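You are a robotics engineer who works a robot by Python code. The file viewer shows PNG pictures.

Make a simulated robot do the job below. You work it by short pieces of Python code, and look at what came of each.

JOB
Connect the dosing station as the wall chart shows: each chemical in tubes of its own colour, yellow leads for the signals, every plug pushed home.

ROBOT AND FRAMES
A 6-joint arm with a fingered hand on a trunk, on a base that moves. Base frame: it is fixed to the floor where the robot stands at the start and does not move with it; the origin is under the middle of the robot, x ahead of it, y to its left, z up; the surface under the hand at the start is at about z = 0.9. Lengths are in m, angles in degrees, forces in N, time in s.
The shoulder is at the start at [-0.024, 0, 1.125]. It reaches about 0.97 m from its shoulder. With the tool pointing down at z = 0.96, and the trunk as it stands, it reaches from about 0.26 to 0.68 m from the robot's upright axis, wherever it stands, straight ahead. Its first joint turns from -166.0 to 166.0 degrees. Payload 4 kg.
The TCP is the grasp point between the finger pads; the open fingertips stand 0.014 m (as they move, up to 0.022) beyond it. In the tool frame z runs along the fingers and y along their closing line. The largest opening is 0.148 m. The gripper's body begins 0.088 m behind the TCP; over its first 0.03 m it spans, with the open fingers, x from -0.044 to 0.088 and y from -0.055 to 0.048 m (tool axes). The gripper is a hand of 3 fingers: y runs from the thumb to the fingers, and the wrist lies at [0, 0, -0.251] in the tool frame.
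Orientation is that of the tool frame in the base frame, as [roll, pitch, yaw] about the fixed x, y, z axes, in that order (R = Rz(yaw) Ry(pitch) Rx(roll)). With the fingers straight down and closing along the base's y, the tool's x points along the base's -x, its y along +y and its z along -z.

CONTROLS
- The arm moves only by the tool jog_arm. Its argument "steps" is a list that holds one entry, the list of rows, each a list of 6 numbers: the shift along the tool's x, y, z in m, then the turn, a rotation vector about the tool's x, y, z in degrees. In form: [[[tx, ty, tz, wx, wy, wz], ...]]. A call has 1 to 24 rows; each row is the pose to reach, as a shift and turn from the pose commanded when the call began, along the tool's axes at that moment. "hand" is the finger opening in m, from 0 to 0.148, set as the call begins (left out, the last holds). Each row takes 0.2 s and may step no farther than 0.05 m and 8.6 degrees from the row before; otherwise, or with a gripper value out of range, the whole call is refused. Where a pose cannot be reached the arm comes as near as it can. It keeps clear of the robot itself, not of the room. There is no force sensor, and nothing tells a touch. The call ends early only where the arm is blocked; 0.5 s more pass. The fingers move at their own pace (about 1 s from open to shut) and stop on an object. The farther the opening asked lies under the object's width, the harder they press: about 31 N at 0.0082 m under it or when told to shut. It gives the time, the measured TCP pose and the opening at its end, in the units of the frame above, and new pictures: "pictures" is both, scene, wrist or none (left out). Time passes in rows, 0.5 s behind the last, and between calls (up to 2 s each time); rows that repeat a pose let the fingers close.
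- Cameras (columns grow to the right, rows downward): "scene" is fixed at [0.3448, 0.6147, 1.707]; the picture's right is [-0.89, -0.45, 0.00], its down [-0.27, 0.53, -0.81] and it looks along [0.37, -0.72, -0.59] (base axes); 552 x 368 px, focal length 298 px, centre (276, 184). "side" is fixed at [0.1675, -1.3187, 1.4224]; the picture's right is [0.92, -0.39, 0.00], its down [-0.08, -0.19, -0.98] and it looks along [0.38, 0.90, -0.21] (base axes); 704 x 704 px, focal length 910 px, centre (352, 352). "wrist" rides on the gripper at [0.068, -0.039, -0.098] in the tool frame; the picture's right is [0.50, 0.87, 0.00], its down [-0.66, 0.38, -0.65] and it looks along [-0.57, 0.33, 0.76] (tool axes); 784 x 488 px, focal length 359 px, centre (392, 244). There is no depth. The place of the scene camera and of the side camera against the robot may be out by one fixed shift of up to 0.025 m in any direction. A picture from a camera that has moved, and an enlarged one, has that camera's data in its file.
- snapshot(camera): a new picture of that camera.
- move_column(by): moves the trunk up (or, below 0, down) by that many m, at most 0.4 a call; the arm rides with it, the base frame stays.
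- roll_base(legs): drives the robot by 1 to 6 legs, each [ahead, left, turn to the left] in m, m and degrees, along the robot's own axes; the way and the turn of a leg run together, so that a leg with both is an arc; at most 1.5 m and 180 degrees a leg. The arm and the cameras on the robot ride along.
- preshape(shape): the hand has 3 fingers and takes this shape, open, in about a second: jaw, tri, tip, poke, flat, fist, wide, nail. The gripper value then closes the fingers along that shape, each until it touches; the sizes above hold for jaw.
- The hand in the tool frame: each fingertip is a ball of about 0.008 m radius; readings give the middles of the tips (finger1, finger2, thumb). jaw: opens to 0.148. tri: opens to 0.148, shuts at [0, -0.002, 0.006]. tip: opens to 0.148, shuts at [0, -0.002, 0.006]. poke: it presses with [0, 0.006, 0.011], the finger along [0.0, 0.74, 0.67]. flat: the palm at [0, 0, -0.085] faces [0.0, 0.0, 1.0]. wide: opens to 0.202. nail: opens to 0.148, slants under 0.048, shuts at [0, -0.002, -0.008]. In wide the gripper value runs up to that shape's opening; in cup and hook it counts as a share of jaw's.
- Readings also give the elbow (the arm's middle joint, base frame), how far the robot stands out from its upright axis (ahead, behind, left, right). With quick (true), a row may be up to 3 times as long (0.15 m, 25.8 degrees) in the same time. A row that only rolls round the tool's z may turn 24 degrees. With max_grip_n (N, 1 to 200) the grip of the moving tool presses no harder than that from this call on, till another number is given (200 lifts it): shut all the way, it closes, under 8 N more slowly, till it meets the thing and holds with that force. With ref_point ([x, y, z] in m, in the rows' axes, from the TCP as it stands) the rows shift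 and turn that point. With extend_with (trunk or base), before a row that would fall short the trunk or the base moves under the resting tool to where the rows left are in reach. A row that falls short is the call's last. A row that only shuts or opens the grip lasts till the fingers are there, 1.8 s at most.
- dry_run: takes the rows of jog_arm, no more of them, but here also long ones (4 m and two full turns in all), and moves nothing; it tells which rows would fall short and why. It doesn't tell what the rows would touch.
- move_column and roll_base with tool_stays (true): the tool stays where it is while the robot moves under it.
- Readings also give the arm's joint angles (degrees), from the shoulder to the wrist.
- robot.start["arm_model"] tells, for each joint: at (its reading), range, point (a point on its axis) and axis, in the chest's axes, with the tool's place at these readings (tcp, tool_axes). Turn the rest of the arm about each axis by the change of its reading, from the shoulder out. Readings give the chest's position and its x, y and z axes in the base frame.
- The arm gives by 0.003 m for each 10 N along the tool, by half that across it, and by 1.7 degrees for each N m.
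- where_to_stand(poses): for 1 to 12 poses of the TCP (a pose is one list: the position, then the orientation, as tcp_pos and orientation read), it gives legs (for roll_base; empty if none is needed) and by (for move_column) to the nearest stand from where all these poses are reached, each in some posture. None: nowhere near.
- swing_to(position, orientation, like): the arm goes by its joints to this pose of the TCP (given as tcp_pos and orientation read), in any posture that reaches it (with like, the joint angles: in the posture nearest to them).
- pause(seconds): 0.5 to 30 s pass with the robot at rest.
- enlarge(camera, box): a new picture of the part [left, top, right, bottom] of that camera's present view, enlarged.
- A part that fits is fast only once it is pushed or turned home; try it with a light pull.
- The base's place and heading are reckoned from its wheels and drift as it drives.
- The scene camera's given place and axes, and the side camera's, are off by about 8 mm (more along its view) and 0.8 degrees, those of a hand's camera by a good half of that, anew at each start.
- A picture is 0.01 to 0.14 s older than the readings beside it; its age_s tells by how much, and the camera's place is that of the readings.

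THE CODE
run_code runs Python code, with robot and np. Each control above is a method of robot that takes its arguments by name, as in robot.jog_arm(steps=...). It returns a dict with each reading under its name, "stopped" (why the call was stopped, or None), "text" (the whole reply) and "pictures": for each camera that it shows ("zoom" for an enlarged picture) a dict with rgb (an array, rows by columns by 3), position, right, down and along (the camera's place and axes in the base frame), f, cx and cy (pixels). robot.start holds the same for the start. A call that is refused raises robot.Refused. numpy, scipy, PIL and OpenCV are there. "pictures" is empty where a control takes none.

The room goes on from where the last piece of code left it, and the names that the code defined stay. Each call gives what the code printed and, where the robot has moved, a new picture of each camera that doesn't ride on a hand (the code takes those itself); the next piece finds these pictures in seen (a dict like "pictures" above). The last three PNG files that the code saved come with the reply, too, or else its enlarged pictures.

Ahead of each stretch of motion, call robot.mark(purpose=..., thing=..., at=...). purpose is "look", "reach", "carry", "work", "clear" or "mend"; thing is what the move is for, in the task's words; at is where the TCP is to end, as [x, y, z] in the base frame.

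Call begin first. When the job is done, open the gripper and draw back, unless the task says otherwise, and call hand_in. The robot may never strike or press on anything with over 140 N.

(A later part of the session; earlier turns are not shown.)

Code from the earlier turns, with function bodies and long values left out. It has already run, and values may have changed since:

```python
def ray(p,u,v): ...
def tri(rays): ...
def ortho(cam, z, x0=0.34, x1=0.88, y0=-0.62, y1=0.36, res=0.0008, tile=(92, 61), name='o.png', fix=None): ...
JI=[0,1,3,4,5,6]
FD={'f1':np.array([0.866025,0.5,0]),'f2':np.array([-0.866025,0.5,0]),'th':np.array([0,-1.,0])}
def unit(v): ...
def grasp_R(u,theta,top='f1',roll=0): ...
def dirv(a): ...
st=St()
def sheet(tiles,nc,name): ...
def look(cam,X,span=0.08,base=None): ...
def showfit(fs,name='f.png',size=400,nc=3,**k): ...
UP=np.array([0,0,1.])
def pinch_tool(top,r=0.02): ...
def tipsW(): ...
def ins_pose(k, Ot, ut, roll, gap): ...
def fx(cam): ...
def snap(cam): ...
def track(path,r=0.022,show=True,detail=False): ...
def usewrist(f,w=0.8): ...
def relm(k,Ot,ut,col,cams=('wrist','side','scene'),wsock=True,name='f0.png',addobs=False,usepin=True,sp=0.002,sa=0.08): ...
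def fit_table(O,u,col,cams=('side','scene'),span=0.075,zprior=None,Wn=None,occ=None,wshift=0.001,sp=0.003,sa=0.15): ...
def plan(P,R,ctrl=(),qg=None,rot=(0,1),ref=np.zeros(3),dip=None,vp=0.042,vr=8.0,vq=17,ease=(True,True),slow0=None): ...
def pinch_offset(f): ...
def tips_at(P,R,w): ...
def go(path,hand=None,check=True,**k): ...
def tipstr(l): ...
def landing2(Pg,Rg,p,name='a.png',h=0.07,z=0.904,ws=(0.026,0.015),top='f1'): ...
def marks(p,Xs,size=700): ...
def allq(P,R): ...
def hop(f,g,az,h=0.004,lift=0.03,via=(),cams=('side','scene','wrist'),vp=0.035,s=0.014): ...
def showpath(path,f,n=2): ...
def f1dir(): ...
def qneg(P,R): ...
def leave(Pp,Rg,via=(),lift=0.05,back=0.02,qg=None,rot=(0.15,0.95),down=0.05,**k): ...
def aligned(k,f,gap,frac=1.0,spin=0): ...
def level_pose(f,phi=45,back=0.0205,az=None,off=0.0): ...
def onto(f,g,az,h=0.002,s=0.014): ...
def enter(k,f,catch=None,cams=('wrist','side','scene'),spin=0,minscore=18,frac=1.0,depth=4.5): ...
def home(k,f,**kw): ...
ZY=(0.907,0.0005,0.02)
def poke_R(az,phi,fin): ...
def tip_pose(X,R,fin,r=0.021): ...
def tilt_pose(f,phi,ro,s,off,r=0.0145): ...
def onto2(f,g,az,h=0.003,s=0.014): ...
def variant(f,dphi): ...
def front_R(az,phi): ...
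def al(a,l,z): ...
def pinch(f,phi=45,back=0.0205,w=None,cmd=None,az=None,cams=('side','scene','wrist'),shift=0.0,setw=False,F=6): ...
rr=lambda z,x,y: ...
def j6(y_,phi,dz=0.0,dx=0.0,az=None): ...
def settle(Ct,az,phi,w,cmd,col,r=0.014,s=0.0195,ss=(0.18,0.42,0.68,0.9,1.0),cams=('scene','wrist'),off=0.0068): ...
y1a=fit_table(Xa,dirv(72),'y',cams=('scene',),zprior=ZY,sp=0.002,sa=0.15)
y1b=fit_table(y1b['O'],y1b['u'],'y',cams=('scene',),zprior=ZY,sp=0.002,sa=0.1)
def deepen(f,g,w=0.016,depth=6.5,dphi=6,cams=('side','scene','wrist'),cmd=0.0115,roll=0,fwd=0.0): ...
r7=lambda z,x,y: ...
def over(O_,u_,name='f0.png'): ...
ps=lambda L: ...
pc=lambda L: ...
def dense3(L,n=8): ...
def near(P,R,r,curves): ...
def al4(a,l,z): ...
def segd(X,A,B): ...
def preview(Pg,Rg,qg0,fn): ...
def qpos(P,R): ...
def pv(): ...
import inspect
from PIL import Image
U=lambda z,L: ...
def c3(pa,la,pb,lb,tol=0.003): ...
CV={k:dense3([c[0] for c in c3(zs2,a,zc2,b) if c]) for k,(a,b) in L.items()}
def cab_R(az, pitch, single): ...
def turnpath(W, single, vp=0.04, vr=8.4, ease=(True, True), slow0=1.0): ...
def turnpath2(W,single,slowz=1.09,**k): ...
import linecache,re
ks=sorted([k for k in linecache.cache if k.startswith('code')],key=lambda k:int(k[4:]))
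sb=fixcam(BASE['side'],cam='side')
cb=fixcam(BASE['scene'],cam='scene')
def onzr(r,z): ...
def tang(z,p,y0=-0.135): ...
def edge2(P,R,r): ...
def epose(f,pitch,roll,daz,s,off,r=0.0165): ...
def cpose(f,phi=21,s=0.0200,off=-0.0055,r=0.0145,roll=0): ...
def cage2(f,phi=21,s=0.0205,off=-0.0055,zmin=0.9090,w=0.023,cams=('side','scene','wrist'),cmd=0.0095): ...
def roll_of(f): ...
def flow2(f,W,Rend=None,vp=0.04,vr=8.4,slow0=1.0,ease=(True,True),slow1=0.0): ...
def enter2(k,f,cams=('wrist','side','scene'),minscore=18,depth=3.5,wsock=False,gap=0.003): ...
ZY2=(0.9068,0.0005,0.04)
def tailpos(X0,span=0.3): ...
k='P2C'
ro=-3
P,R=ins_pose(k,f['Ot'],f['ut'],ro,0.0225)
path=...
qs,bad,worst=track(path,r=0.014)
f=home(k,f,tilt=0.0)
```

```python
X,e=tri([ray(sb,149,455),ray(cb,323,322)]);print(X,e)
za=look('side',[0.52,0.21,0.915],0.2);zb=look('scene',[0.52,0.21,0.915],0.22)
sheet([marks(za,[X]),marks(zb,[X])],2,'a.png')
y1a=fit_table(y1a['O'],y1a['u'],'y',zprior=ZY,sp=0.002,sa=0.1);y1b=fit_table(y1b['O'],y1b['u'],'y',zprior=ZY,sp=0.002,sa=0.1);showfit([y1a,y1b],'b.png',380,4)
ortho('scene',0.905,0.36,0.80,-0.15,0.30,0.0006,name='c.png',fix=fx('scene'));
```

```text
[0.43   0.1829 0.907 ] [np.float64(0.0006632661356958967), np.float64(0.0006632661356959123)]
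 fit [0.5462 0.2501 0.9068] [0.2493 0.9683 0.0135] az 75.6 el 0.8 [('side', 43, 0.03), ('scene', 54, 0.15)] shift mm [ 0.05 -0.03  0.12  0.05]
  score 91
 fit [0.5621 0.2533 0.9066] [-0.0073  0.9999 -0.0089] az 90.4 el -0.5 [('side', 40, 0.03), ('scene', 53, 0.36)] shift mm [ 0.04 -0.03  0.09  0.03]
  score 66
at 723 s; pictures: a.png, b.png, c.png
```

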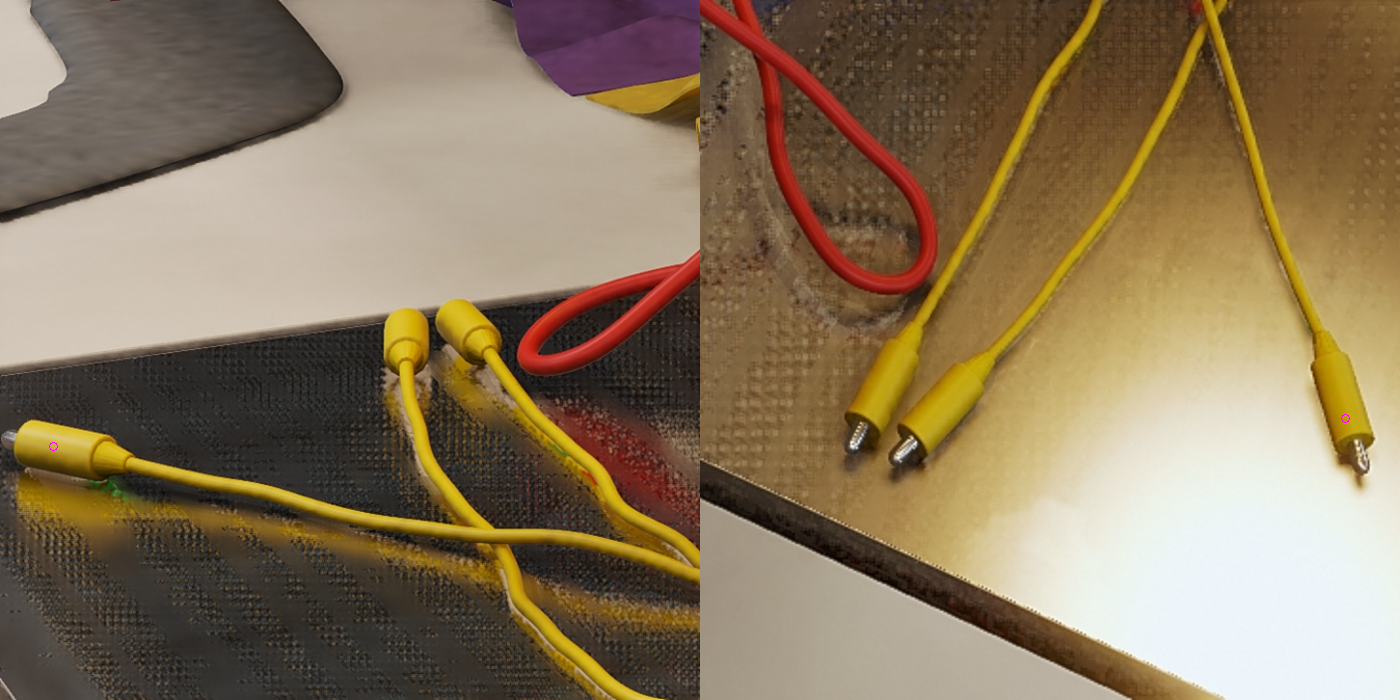

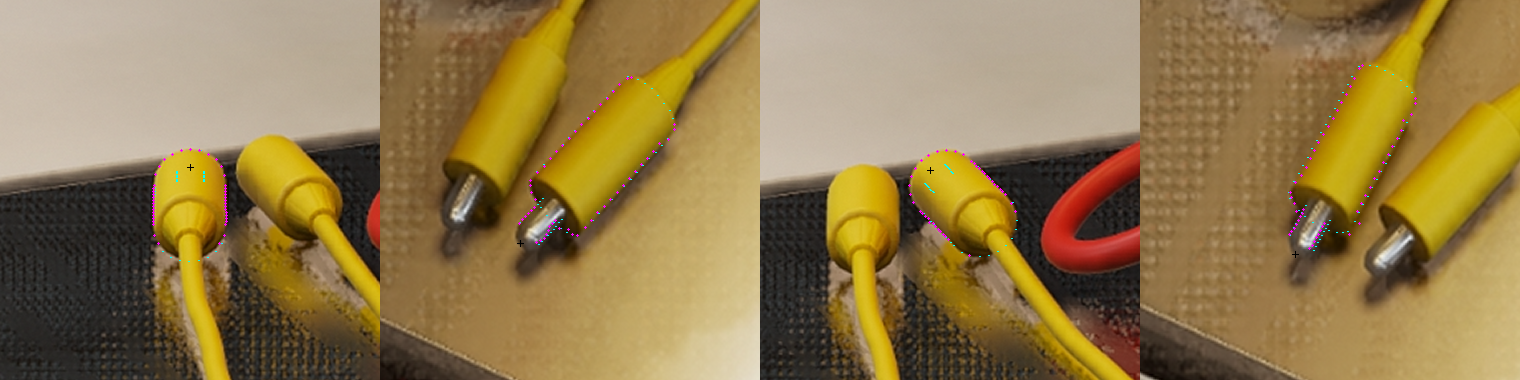

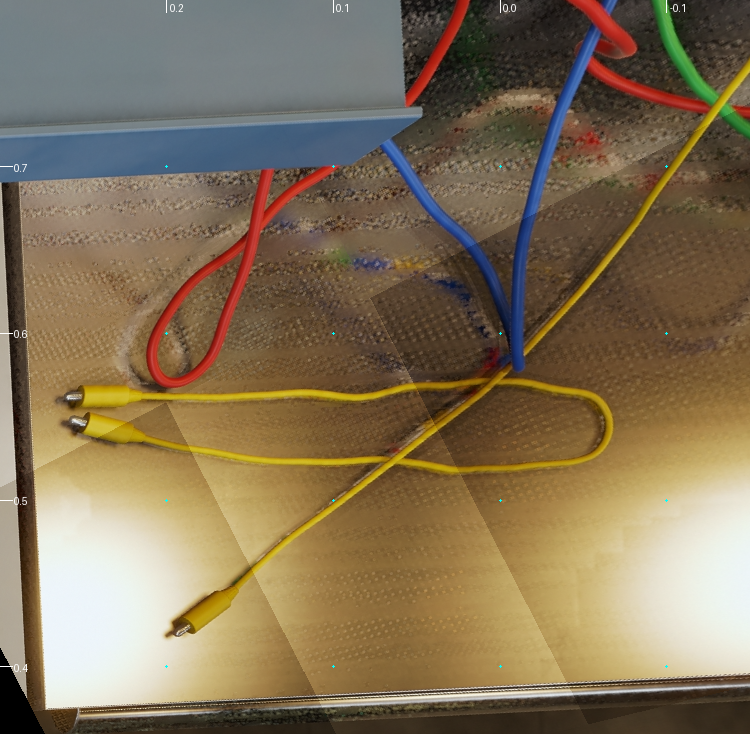

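```python
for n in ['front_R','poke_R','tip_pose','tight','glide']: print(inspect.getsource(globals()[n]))
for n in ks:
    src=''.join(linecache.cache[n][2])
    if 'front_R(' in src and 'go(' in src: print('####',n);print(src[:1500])
print(c3(za,[(700,255),(660,300),(600,350),(545,367),(525,352),(545,322),(600,293),(680,275)],zb,[(0,0),(90,65),(160,140),(215,195),(229,245),(215,277),(185,286),(140,265),(100,205),(76,140),(62,60)],0.003))
```

```text
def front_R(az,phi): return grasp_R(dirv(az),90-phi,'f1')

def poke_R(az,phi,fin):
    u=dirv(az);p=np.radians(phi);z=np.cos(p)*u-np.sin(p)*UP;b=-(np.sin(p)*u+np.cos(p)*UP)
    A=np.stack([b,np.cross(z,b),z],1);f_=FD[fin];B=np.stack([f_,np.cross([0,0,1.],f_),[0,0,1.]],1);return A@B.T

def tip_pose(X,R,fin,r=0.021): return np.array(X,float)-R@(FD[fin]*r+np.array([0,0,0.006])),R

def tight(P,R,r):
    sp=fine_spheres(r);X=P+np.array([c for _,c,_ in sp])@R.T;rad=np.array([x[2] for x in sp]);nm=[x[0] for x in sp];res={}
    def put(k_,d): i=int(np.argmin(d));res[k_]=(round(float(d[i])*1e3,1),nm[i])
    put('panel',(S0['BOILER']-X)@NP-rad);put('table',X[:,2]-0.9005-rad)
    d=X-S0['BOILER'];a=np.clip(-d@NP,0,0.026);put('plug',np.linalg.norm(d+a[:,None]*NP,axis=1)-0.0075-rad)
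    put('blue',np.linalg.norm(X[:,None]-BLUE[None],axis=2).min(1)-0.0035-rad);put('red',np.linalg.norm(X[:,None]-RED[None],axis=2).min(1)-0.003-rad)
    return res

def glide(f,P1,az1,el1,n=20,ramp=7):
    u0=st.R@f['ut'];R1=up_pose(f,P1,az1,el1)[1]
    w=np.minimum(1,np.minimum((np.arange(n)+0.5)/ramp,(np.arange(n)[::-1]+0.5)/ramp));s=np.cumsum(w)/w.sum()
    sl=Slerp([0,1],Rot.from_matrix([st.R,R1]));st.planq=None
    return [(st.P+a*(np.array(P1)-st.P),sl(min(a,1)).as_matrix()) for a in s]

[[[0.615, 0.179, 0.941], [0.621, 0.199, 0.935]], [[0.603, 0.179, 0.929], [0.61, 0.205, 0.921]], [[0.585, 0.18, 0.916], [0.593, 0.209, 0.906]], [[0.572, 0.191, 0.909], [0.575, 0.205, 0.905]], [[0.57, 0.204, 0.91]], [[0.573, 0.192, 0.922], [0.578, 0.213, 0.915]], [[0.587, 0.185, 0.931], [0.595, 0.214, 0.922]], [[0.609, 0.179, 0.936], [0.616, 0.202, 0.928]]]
at 723 s; pictures: none, as the robot has not moved
```

```python
O,e=tri([r7(za,20,442),r7(zb,655,440)]);O2,e2=tri([r7(za,105,457),r7(zb,632,360)])
y2t=fit_table(O,unit(O-O2),'y',zprior=ZY2);showfit([y2t],'b.png',380,2)
CV['r1']=dense3([[0.66,0.175,0.985],[0.63,0.178,0.955],[0.615,0.179,0.941],[0.603,0.179,0.929],[0.585,0.18,0.916],[0.572,0.191,0.909],[0.57,0.204,0.91],[0.578,0.213,0.915],[0.595,0.214,0.922],[0.616,0.202,0.928],[0.65,0.17,0.94]])
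CV['y1a']=dense3([y1a['O']-0.003*y1a['u'],y1a['O']-0.024*y1a['u']]);CV['y1b']=dense3([y1b['O']-0.003*y1b['u'],y1b['O']-0.024*y1b['u']])
TB2={k_:CV[k_] for k_ in ('r1','b1','r2')}
for fin in ('f1','f2','th'):
    R=poke_R(88,55,fin);P,_=tip_pose([0.548,0.209,0.9092],R,fin,0.0198);print(fin,allq(P,R),near(P,R,0.0198,TB2),np.round(tips_at(P,R,0.023),3).tolist())
print(allq(*level_pose(y2t,45,0.0195)),st.q[JI])
for az in (100,115):
    R=grasp_R(dirv(az),68,'f1');P=np.array([0.485,0.22,0.914])-R@pinch_tool('f1',0.0145);print(az,allq(P,R),near(P,R,0.015,TB2))
```

```text
fit [0.4248 0.1891 0.9067] [-0.604  0.797 -0.006] az 127.2 el -0.3 [('side', 49, 0.04), ('scene', 55, 0.11)] shift mm [ 0.02 -0.02  0.04  0.03]
  score 92
f1 [[-23, 37, 96, 53, 37, 132], [-23, 37, 96, -127, -37, -48]] [] [[0.548, 0.209, 0.909], [0.532, 0.234, 0.926], [0.566, 0.233, 0.926]]
f2 [[-23, 37, 96, 53, 37, 12], [-23, 37, 96, -127, -37, -168]] [] [[0.566, 0.233, 0.926], [0.548, 0.209, 0.909], [0.532, 0.234, 0.926]]
th [[-23, 37, 96, 53, 37, -108], [-23, 37, 96, -127, -37, 72]] [] [[0.532, 0.234, 0.926], [0.566, 0.233, 0.926], [0.548, 0.209, 0.909]]
[[-18, 39, 99, 47, 62, -82], [-18, 39, 99, -133, -62, 98]] [-10.2  29.4  96.4   9.3 -33.9  82.4]
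100 [[-13, 46, 103, 83, 67, -95], [-13, 46, 103, -97, -67, 85]] []
115 [[-14, 51, 89, 68, 76, -87], [-14, 51, 89, -112, -76, 93]] []
at 723 s; pictures: b.png
```

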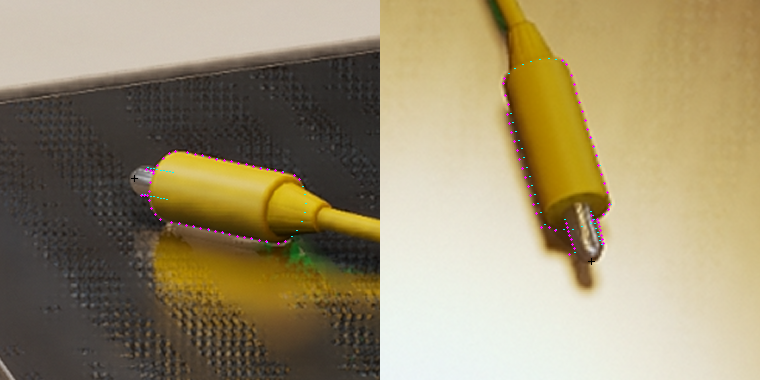

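```python
Rk=poke_R(88,55,'th');A0=np.array([0.548,0.209,0.9094]);Pk,_=tip_pose(A0,Rk,'th',0.0198);st.target='P2C'
path,bad,worst=leave(Pk+0.022*UP,Rk,via=[np.array([0.66,0.07,1.20]),np.array([0.56,0.2,1.10])],lift=0.04,back=0.02,rot=(0.12,0.95),vr=8.45)
for i in range(0,len(path),2): print(path[i][0],np.round(st.planq[i][JI]),np.round(path[i][1][:,2],2),np.round(path[i][0]-0.251*path[i][1][:,2],2),near(*path[i],0.02,TB2))
assert not bad and all(v[0]>0.002 for v in worst.values())
robot.mark(purpose='reach',thing='yellow lead plug: part it from its twin',at=list(map(float,Pk)))
go(path,hand=0.024,max_grip_n=15);st.target=None;Wn=snap('wrist');print(np.round(tipsW(),4))
Image.fromarray(look('wrist',[0.548,0.225,0.907],0.1,Wn)['rgb']).save('c.png')
sheet([marks(look('side',[0.50,0.21,0.915],0.2),[A0]),marks(look('scene',[0.50,0.21,0.915],0.22),[A0])],2,'a.png')
```

```text
rows 23 q end [ -23.   35.   95. -130.  -39.   75.] min|J6| 34 bad [] clear {'panel': (0.0062, 'f1tip', 0), 'headP2I': (0.0119, 'thtip', 0), 'table': (0.0206, 'thtip', 22)}
[ 0.8121 -0.018   1.1561] [-10.  28.  97.   9. -34.  82.] [ 0.98  0.08 -0.17] [ 0.57 -0.04  1.2 ] []
[ 0.7932 -0.0239  1.1749] [ -9.  24. 101.   4. -34.  83.] [ 0.98  0.12 -0.16] [ 0.55 -0.05  1.21] []
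[ 0.7683 -0.013   1.1819] [ -7.  21. 105. -13. -35.  82.] [ 0.96  0.24 -0.17] [ 0.53 -0.07  1.22] []
[0.7344 0.0127 1.1797] [ -6.  18. 109. -29. -35.  81.] [ 0.9   0.38 -0.21] [ 0.51 -0.08  1.23] []
[0.6962 0.0484 1.1673] [ -7.  15. 113. -44. -36.  80.] [ 0.82  0.51 -0.28] [ 0.49 -0.08  1.24] []
[0.6578 0.0884 1.1459] [ -8.  14. 114. -59. -36.  80.] [ 0.7   0.62 -0.36] [ 0.48 -0.07  1.24] []
[0.6228 0.1276 1.117 ] [-11.  16. 114. -73. -37.  79.] [ 0.56  0.7  -0.45] [ 0.48 -0.05  1.23] []
[0.5934 0.1626 1.0827] [-14.  18. 111. -86. -37.  78.] [ 0.41  0.74 -0.54] [ 0.49 -0.02  1.22] []
[0.5711 0.1907 1.045 ] [ -17.   23.  108. -100.  -38.   77.] [ 0.26  0.73 -0.63] [0.51 0.01 1.2 ] []
[0.5565 0.21   1.0067] [ -20.   27.  103. -114.  -38.   77.] [ 0.14  0.68 -0.72] [0.52 0.04 1.19] []
[0.5499 0.2195 0.9728] [ -22.   31.   97. -127.  -38.   76.] [ 0.05  0.6  -0.8 ] [0.54 0.07 1.17] []
[0.5484 0.2218 0.9477] [ -23.   35.   95. -130.  -39.   75.] [ 0.02  0.57 -0.82] [0.54 0.08 1.15] []
 t 728.4 tcp [0.548  0.2207 0.9465] err mm [-0.4 -1.1 -1.2] deg 0.35 w 0.0228 q [ -22.8   34.6   95.7 -129.7  -38.3   74.7]
[[0.5316 0.2321 0.9465]
 [0.5662 0.2317 0.9474]
 [0.5474 0.2077 0.9297]]
at 728 s; pictures: scene, side, c.png, a.png
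```

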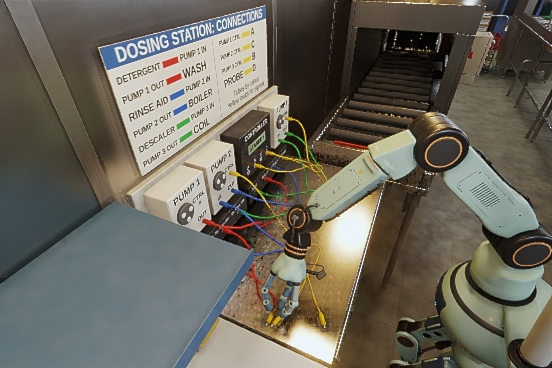

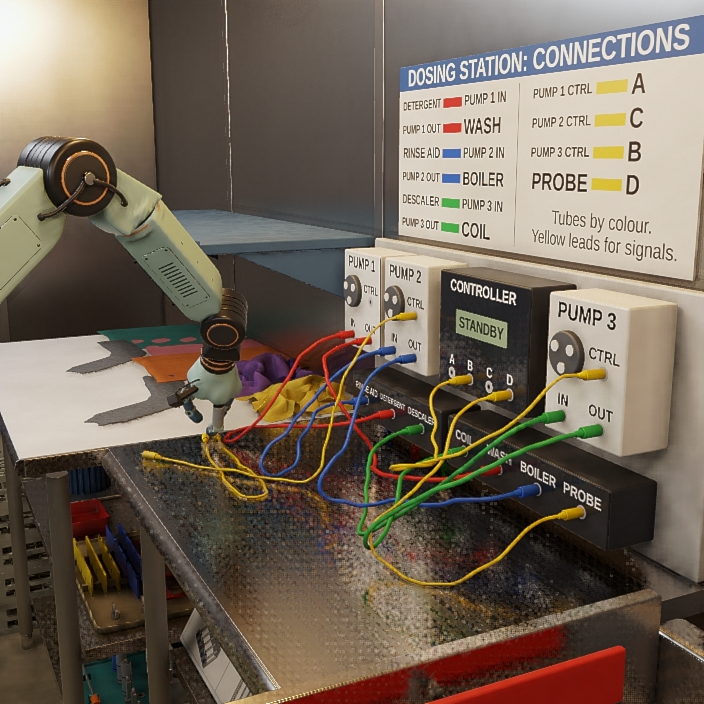

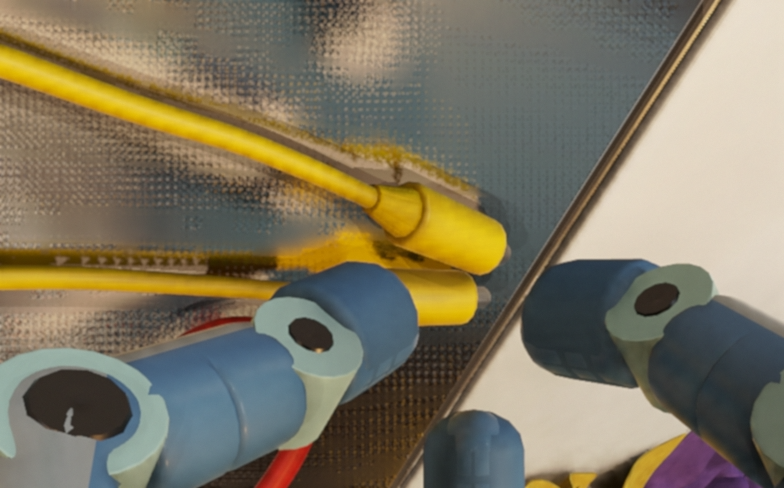

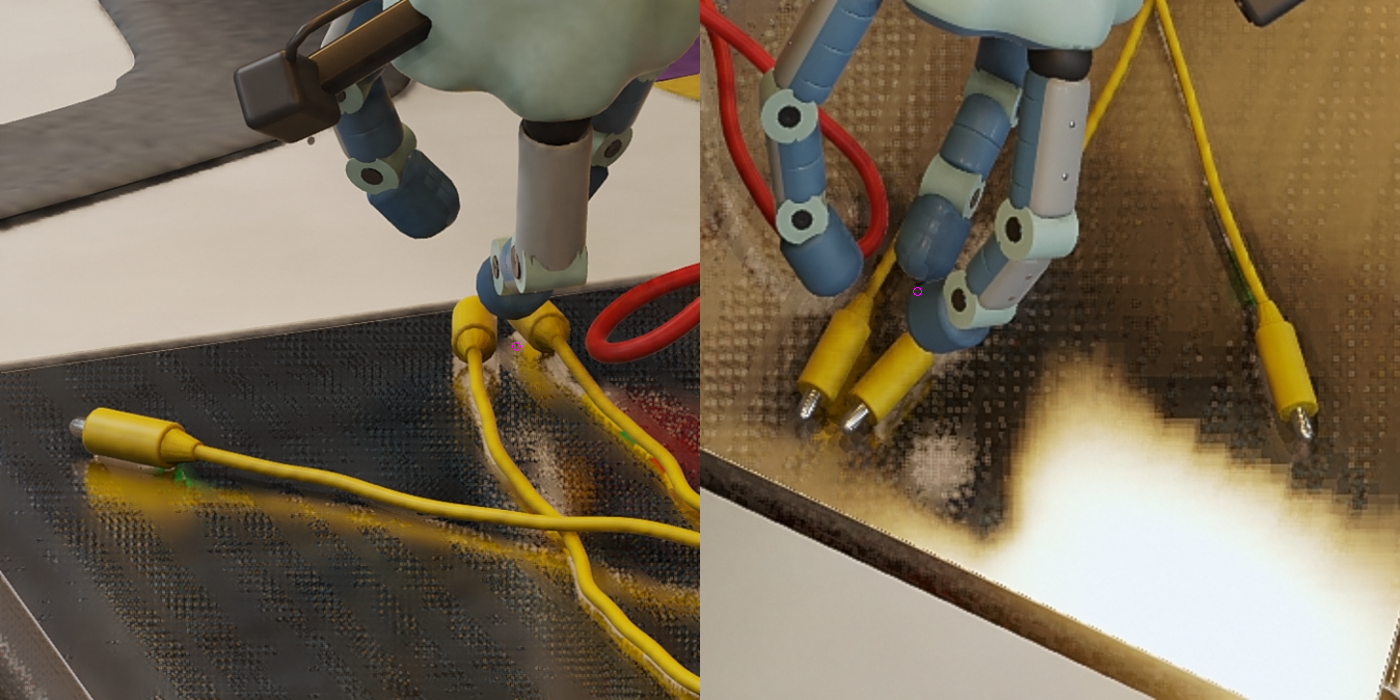

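```python
T0=tipsW()[2];pts=[(0.548,0.209,0.922),(0.548,0.209,0.914),(0.547,0.210,0.9102),(0.541,0.2125,0.9098),(0.5355,0.218,0.9098),(0.5305,0.226,0.9098),(0.523,0.230,0.9098),(0.514,0.231,0.9098),(0.505,0.230,0.9098),(0.499,0.229,0.9098),(0.497,0.2285,0.9098)]
robot.mark(purpose='work',thing='yellow lead plug: part it from its twin',at=list(map(float,st.P+np.array(pts[-1])-T0)))
go([(st.P+np.array(p)-T0,st.R) for p in pts]);print(np.round(tipsW(),4))
za=look('side',[0.50,0.21,0.915],0.2);zb=look('scene',[0.50,0.21,0.915],0.22)
sheet([marks(za,[]),marks(zb,[])],2,'a.png');Wn=snap('wrist');Image.fromarray(Wn['rgb']).save('c.png')
```

```text
t 730.9 tcp [0.498  0.2418 0.9261] err mm [ 0.4  0.3 -0.5] deg 0.13 w 0.0236 q [ -27.2   32.9  104.4 -121.1  -31.6   68. ]
[[0.4816 0.2533 0.9261]
 [0.5162 0.2528 0.927 ]
 [0.4974 0.2288 0.9093]]
at 731 s; pictures: scene, side, a.png, c.png
```

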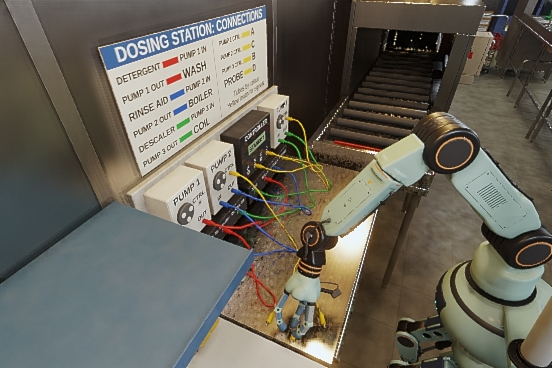

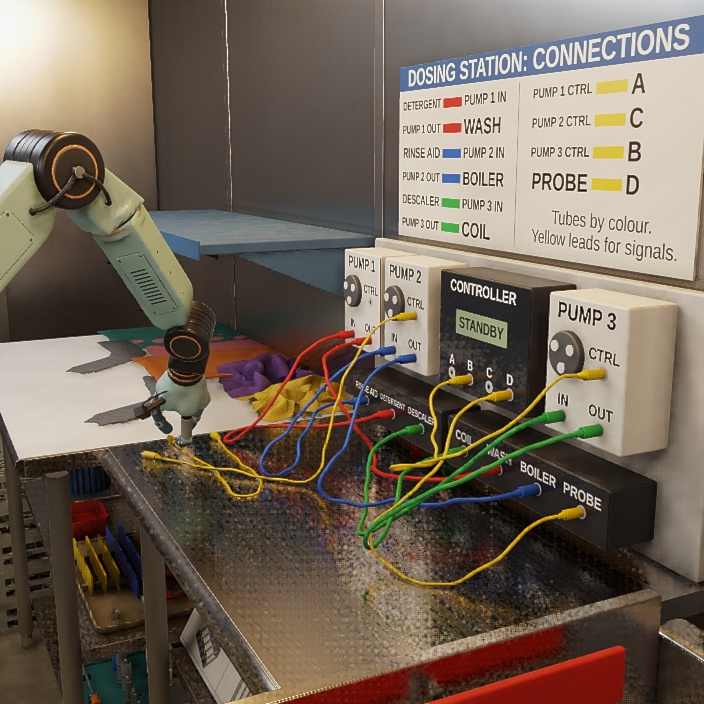

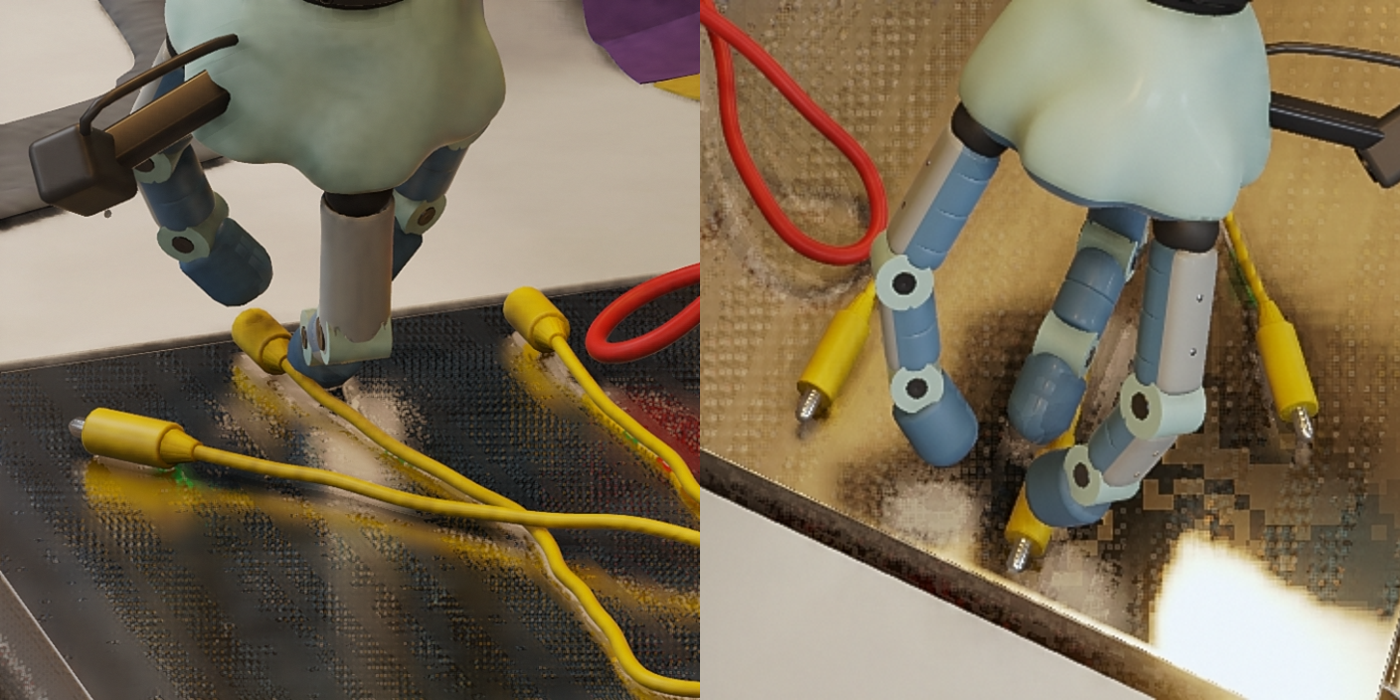

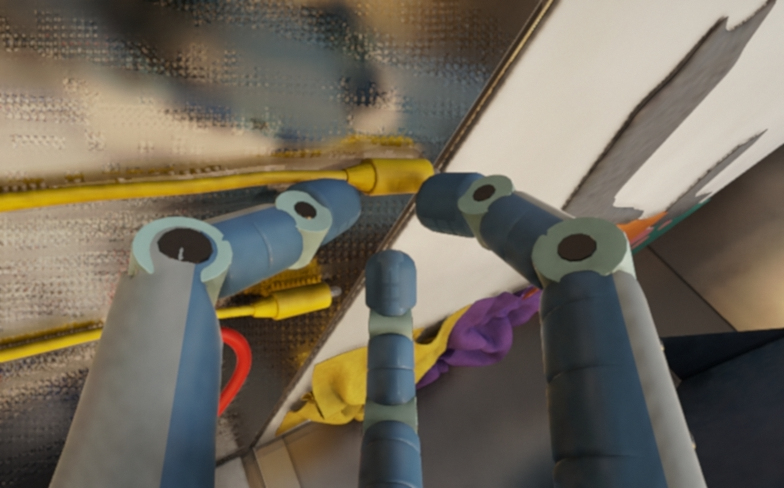

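```python
O=onzr(r7(zb,325,538),0.9068);print(O)
y1a=fit_table(O,dirv(92),'y',cams=('side','scene','wrist'),zprior=ZY,sp=0.003,sa=0.12);showfit([y1a],'b.png',380,3)
z1=look('side',[0.66,-0.02,1.0],0.36);z2=look('scene',[0.66,-0.02,1.0],0.40)
sheet([marks(z1,[]),marks(z2,[])],2,'a.png')
sheet([marks(look('side',[0.59,-0.005,0.92],0.1),[]),marks(look('scene',[0.59,-0.005,0.92],0.12),[])],2,'c.png')
```

```text
[0.4843 0.2631 0.9068]
 fit [0.484  0.2644 0.9066] [-0.0592  0.9982 -0.0102] az 93.4 el -0.6 [('side', 40, 0.08), ('scene', 36, 0.1), ('wrist', 36, 0.07)] shift mm [ 0.2  -0.05  0.04  0.2   0.77 -0.85]
  score 82
at 731 s; pictures: b.png, a.png, c.png
```

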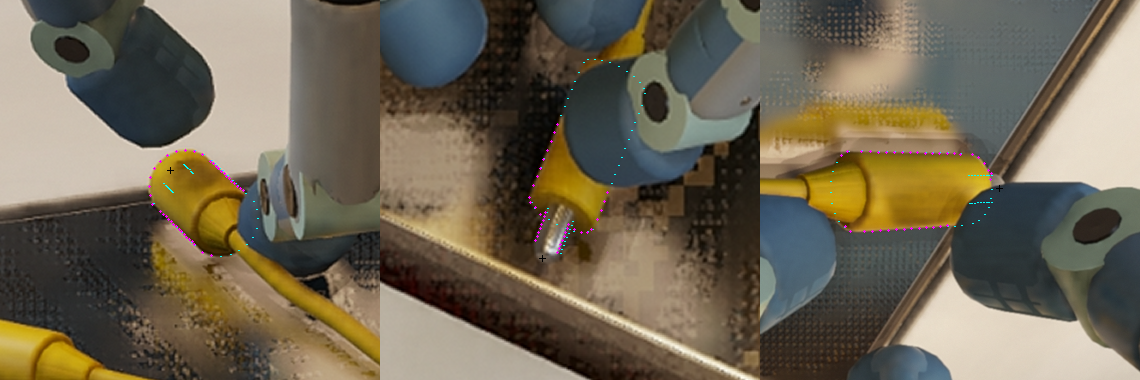

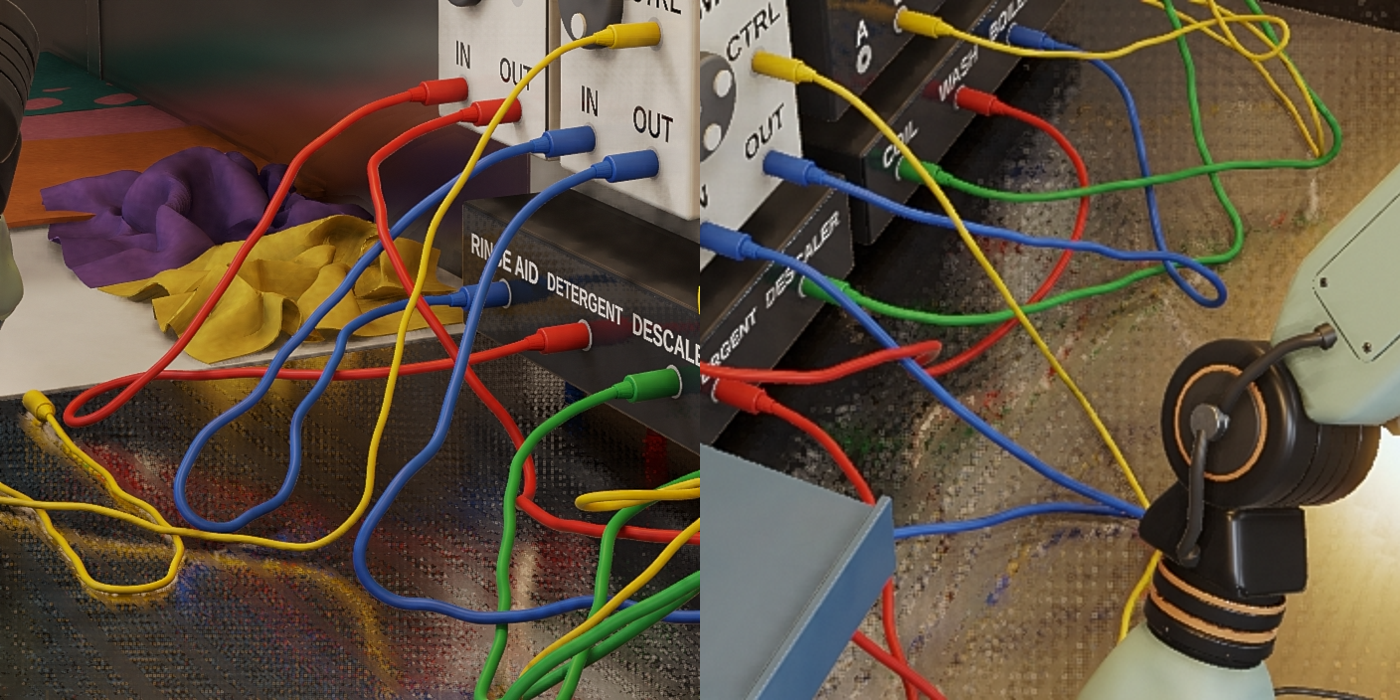

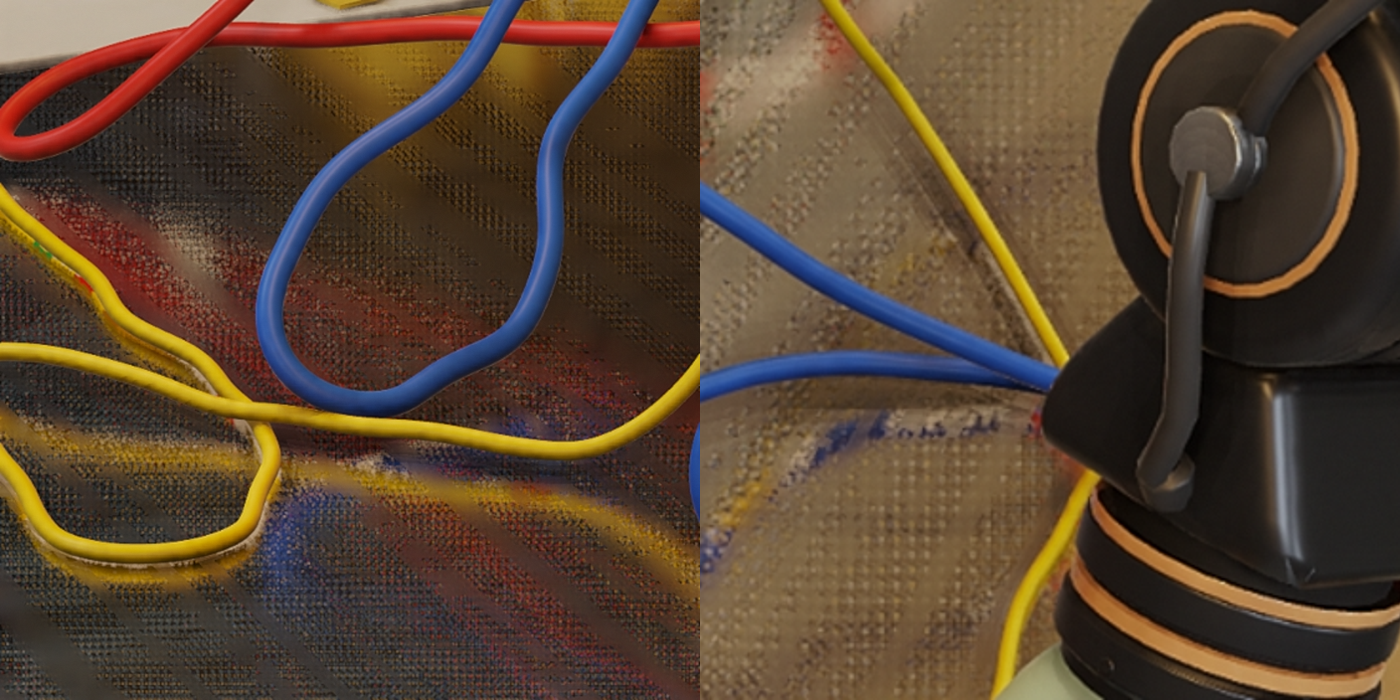

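```python
Pg,Rg=level_pose(y2t,45,0.0195);Pp=Pg+0.024*UP
path=plan(Pp,Rg,ctrl=[st.P+np.array([0.004,0,0.045]),Pp+0.035*UP],qg=qneg(Pp,Rg),rot=(0.15,0.95),vp=0.03,vr=8.45,slow0=0.6);qs,bad,worst=track(path,r=0.02)
print([round(float(tips_at(P_,R_,0.023)[:,2].min()),3) for P_,R_ in path]);assert not bad
robot.mark(purpose='reach',thing='yellow lead plug for controller C',at=list(map(float,Pg)))
go(path);Wn=snap('wrist')
f=fit_table(y2t['O'],y2t['u'],'y',cams=('side','scene','wrist'),zprior=ZY2,Wn=Wn,sp=0.0015,sa=0.06)
g=fit_table(y1a['O'],y1a['u'],'y',cams=('side','scene'),zprior=ZY,sp=0.003,sa=0.1)
showfit([f,g],'f0.png',380,3);Pg,Rg=level_pose(f,45,0.0195);landing2(Pg,Rg,Wn,ws=(0.024,0.015))
```

```text
rows 9 q end [ -18.   37.   99. -134.  -63.  100.] min|J6| 32 bad [] clear {'table': (0.0077, 'thtip', 0)}
[0.917, 0.929, 0.939, 0.946, 0.947, 0.944, 0.938, 0.933, 0.927]
 t 733.2 tcp [0.436  0.1749 0.9391] err mm [ 0.6 -0.1  0.9] deg 0.31 w 0.0236 q [ -18.1   36.7   99.1 -134.4  -63.7  100.2]
 fit [0.4247 0.1889 0.9067] [-0.5985  0.8011 -0.008 ] az 126.8 el -0.5 [('side', 32, 0.04), ('scene', 44, 0.31), ('wrist', 39, 0.04)] shift mm [ 0.04 -0.06 -0.09 -0.   -0.59 -0.89]
  score 87
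 fit [0.4848 0.2644 0.9069] [-0.111   0.9938  0.0042] az 96.4 el 0.2 [('side', 1, 0.0), ('scene', 50, 0.14)] shift mm [-0.    0.   -0.   -0.01]
  score 50
at 733 s; pictures: scene, side, f0.png, a.png
```

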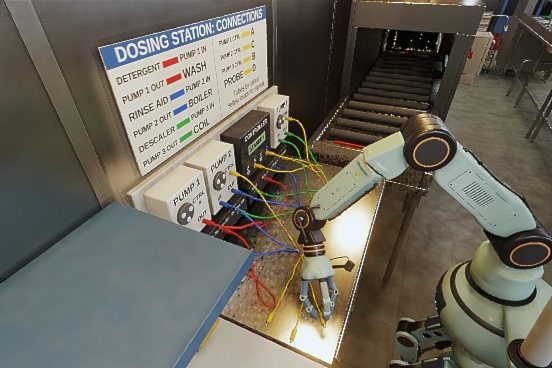

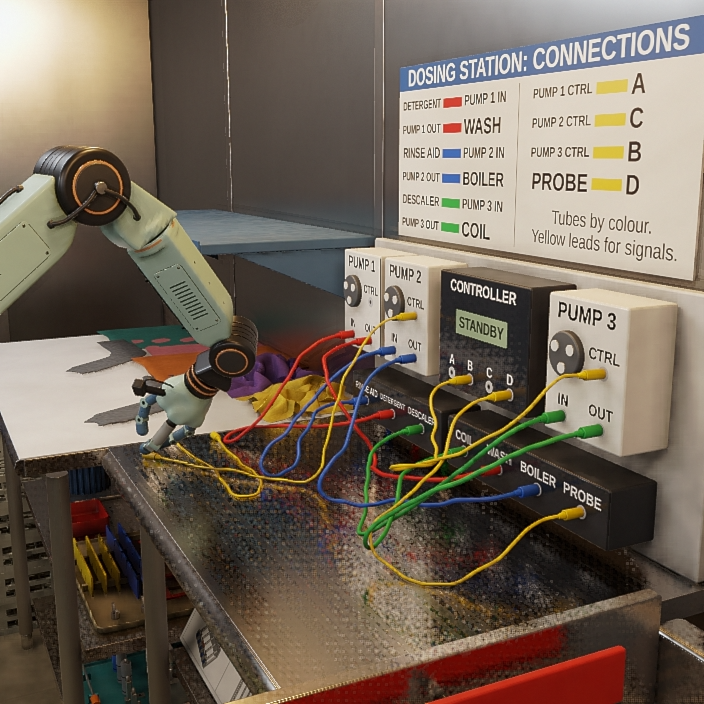

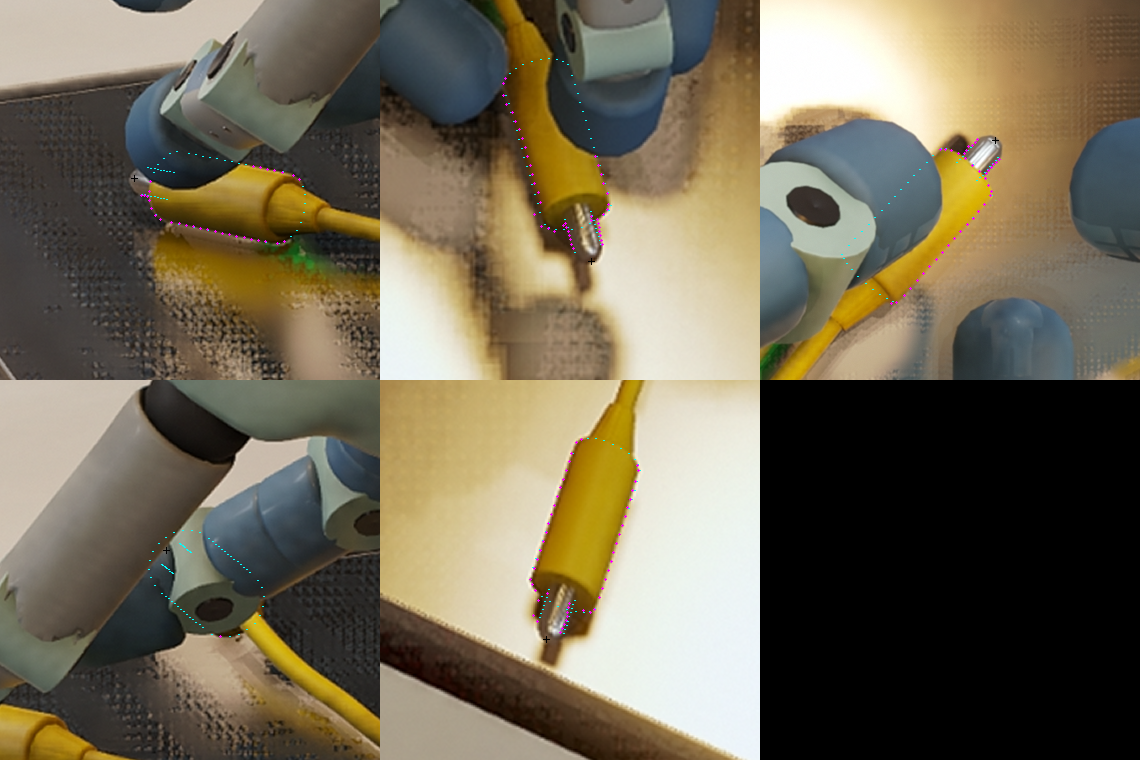

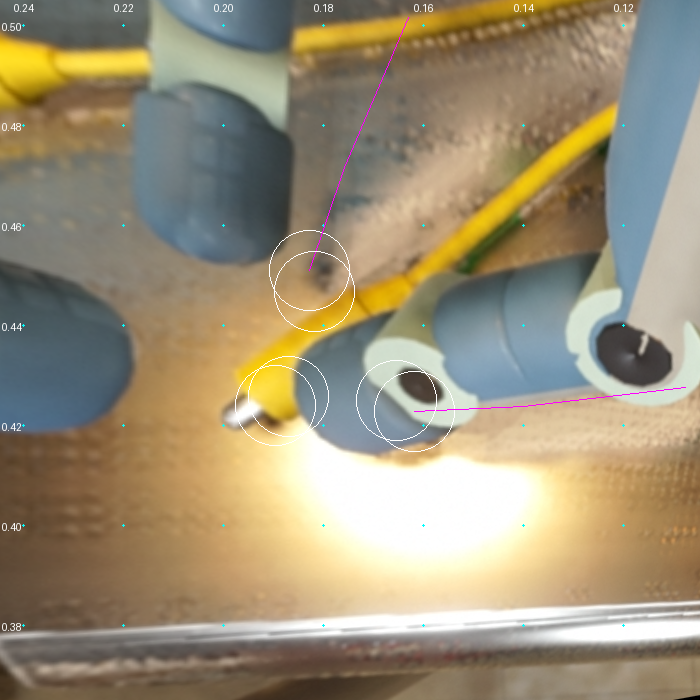

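```python
g=dict(g,O=np.array([0.4846,0.2644,0.9068]),u=dirv(95.5));usewrist(f,0.6)
f=pinch(f,back=0.019)
if pinch_offset(f)[0]<3.0 and f['score']>35:
    P=onto(f,g,99,s=0.019)[0]
    robot.mark(purpose='carry',thing='yellow lead plug: rest it on another plug for a deeper grip',at=list(map(float,P)))
    f=hop(f,g,99,h=0.004,lift=0.035,s=0.019,vp=0.035,via=[P+0.05*dirv(110)+0.022*UP],cams=('scene','wrist'));print('pitch',np.degrees(np.arcsin(-st.R[2,2])))
```

```text
t 734.0 tcp [0.4339 0.1749 0.9204] err mm [-1.  -0.3  1.2] deg 0.3 w 0.0232 q [ -18.2   38.4   99.7 -133.6  -61.7   99. ]
  open [[1.0, 1.6, 22.7], [-19.8, -16.5, 1.8], [-19.1, 17.9, 2.4]]
 t 735.1 tcp [0.4353 0.1759 0.9172] err mm [ 0.8  0.5 -0.2] deg 0.08 w 0.0152 q [ -18.2   38.9   99.3 -133.6  -61.6   98.9]
f1 r  7.0 t  0.9 z  2.7 | f2 r 12.4 t -2.2 z  5.1 | th r 13.2 t -0.3 z  4.6 [0.9202 0.9105 0.9091]
 fit [0.4247 0.1888 0.9082] [-0.6191  0.7842  0.0419] az 128.3 el 2.4 [('side', 11, 0.21), ('scene', 28, 0.06), ('wrist', 17, 0.1)] shift mm [-0.01 -0.08 -0.62 -0.18 -0.35 -0.68]
  score 37
[[-9.3, -1.5, 12.5], [-16.3, -12.1, 3.1], [-17.9, 11.0, 1.7]] (np.float64(2.4532580902757006), np.float64(-17.12093640858355))
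 rows 7 q end [ -23.   36.  103. -112.  -44.  110.] min|J6| 44 bad [] clear {'table': (0.0108, 'thtip', 0)}
 t 737.0 tcp [0.4876 0.2455 0.934 ] err mm [ 0.9 -0.5  0.2] deg 0.27 w 0.0126 q [ -23.2   35.6  103.2 -112.   -43.9  110. ]
f1 r  9.5 t -0.2 z  3.9 | f2 r 13.5 t -0.2 z  5.8 | th r 13.7 t  0.7 z  4.3 [0.9379 0.9252 0.9266]
 fit [0.4853 0.2621 0.9224] [-0.1685  0.9855 -0.0202] az 99.7 el -1.2 [('scene', 21, 0.19), ('wrist', 14, 0.07)] shift mm [-0.13 -0.06 -0.01 -0.01]
 in hand [0.0033 0.0017 0.02  ] [0.6198 0.311  0.7205] phi 43.9 tips [[-7.6, 0.2, 15.3], [-17.9, -11.3, 2.4], [-17.7, 12.7, 3.7]] score 28
(np.float64(3.080140118840838), np.float64(-17.815422523920958)) anvil rel [-20.1  -1.8   2.8   4.2]
pitch 45.01648601413816
at 737 s; pictures: scene, side, f0.png, f1.png
```

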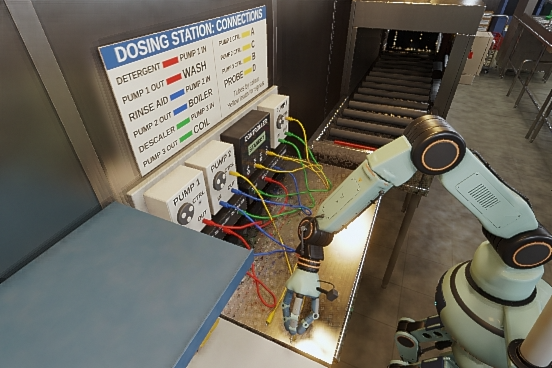

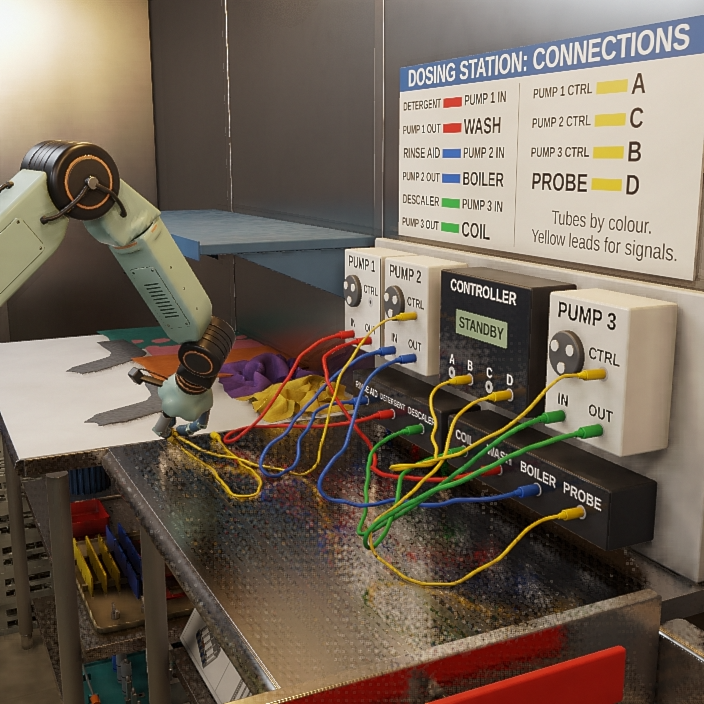

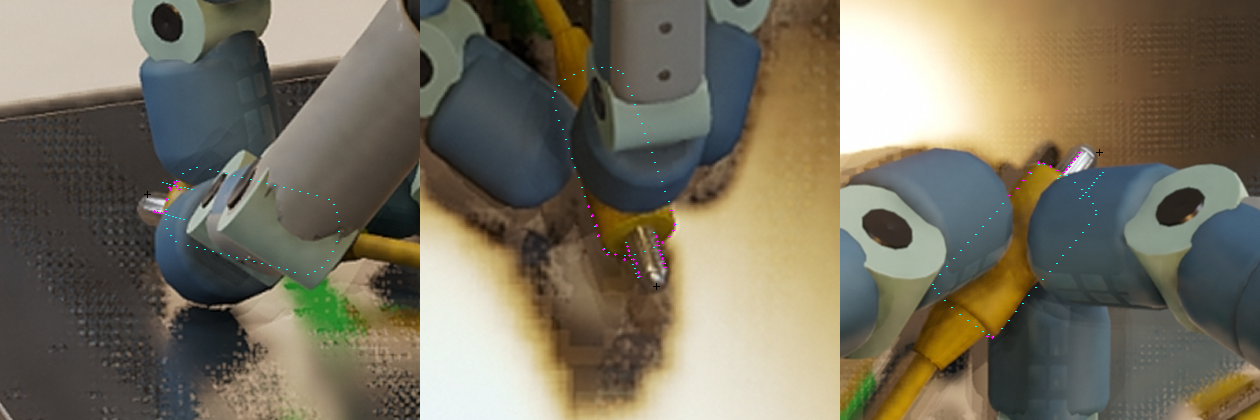

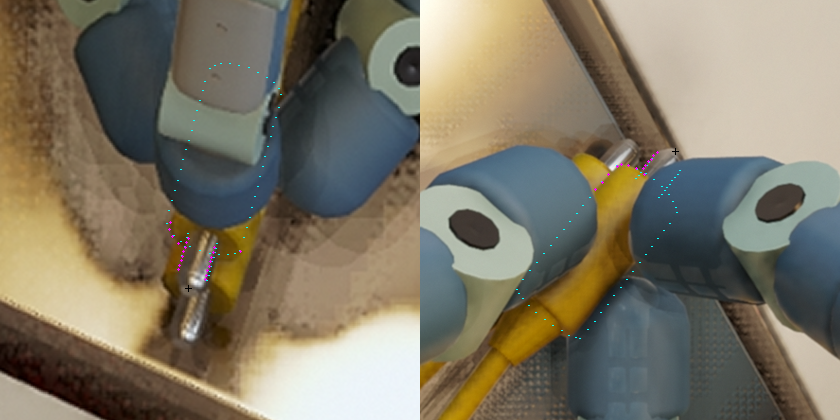

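```python
robot.mark(purpose='reach',thing='yellow lead plug (deeper grip)',at=list(map(float,st.P-0.012*UP)))
f=deepen(f,g,w=0.016,depth=8.3,dphi=23,cmd=0.0095,fwd=-2.5,cams=('scene','wrist'))
```

```text
q end [-15.9  46.3 103.3 -92.8 -64.9  86.2]
f1 r 11.5 t  1.3 z  3.9 | f2 r 13.7 t -4.3 z  5.0 | th r 14.7 t  0.1 z  6.1 0.015 738.2
f1 r 11.2 t -0.0 z  3.1 | f2 r 11.2 t -4.6 z  4.5 | th r 13.1 t  0.5 z  5.9 0.0137 739.0 [0.9301 0.9175 0.9132]
 fit [0.4799 0.2603 0.9155] [-0.2459  0.963  -0.11  ] az 104.3 el -6.3 [('scene', 26, 0.12), ('wrist', 16, 0.04)] shift mm [-0.09 -0.1  -0.01 -0.02]
 in hand [ 0.004  -0.0013  0.0217] [0.2843 0.0325 0.9582] phi 16.6 tips [[-16.0, -1.8, 12.9], [-19.4, -13.1, -0.2], [-16.5, 10.5, -4.1]] score 30
(np.float64(-1.9426089135607174), np.float64(-17.95655988356811)) anvil rel [-21.3   2.3  -2.5   8.8]
at 739 s; pictures: scene, side, f1.png
```

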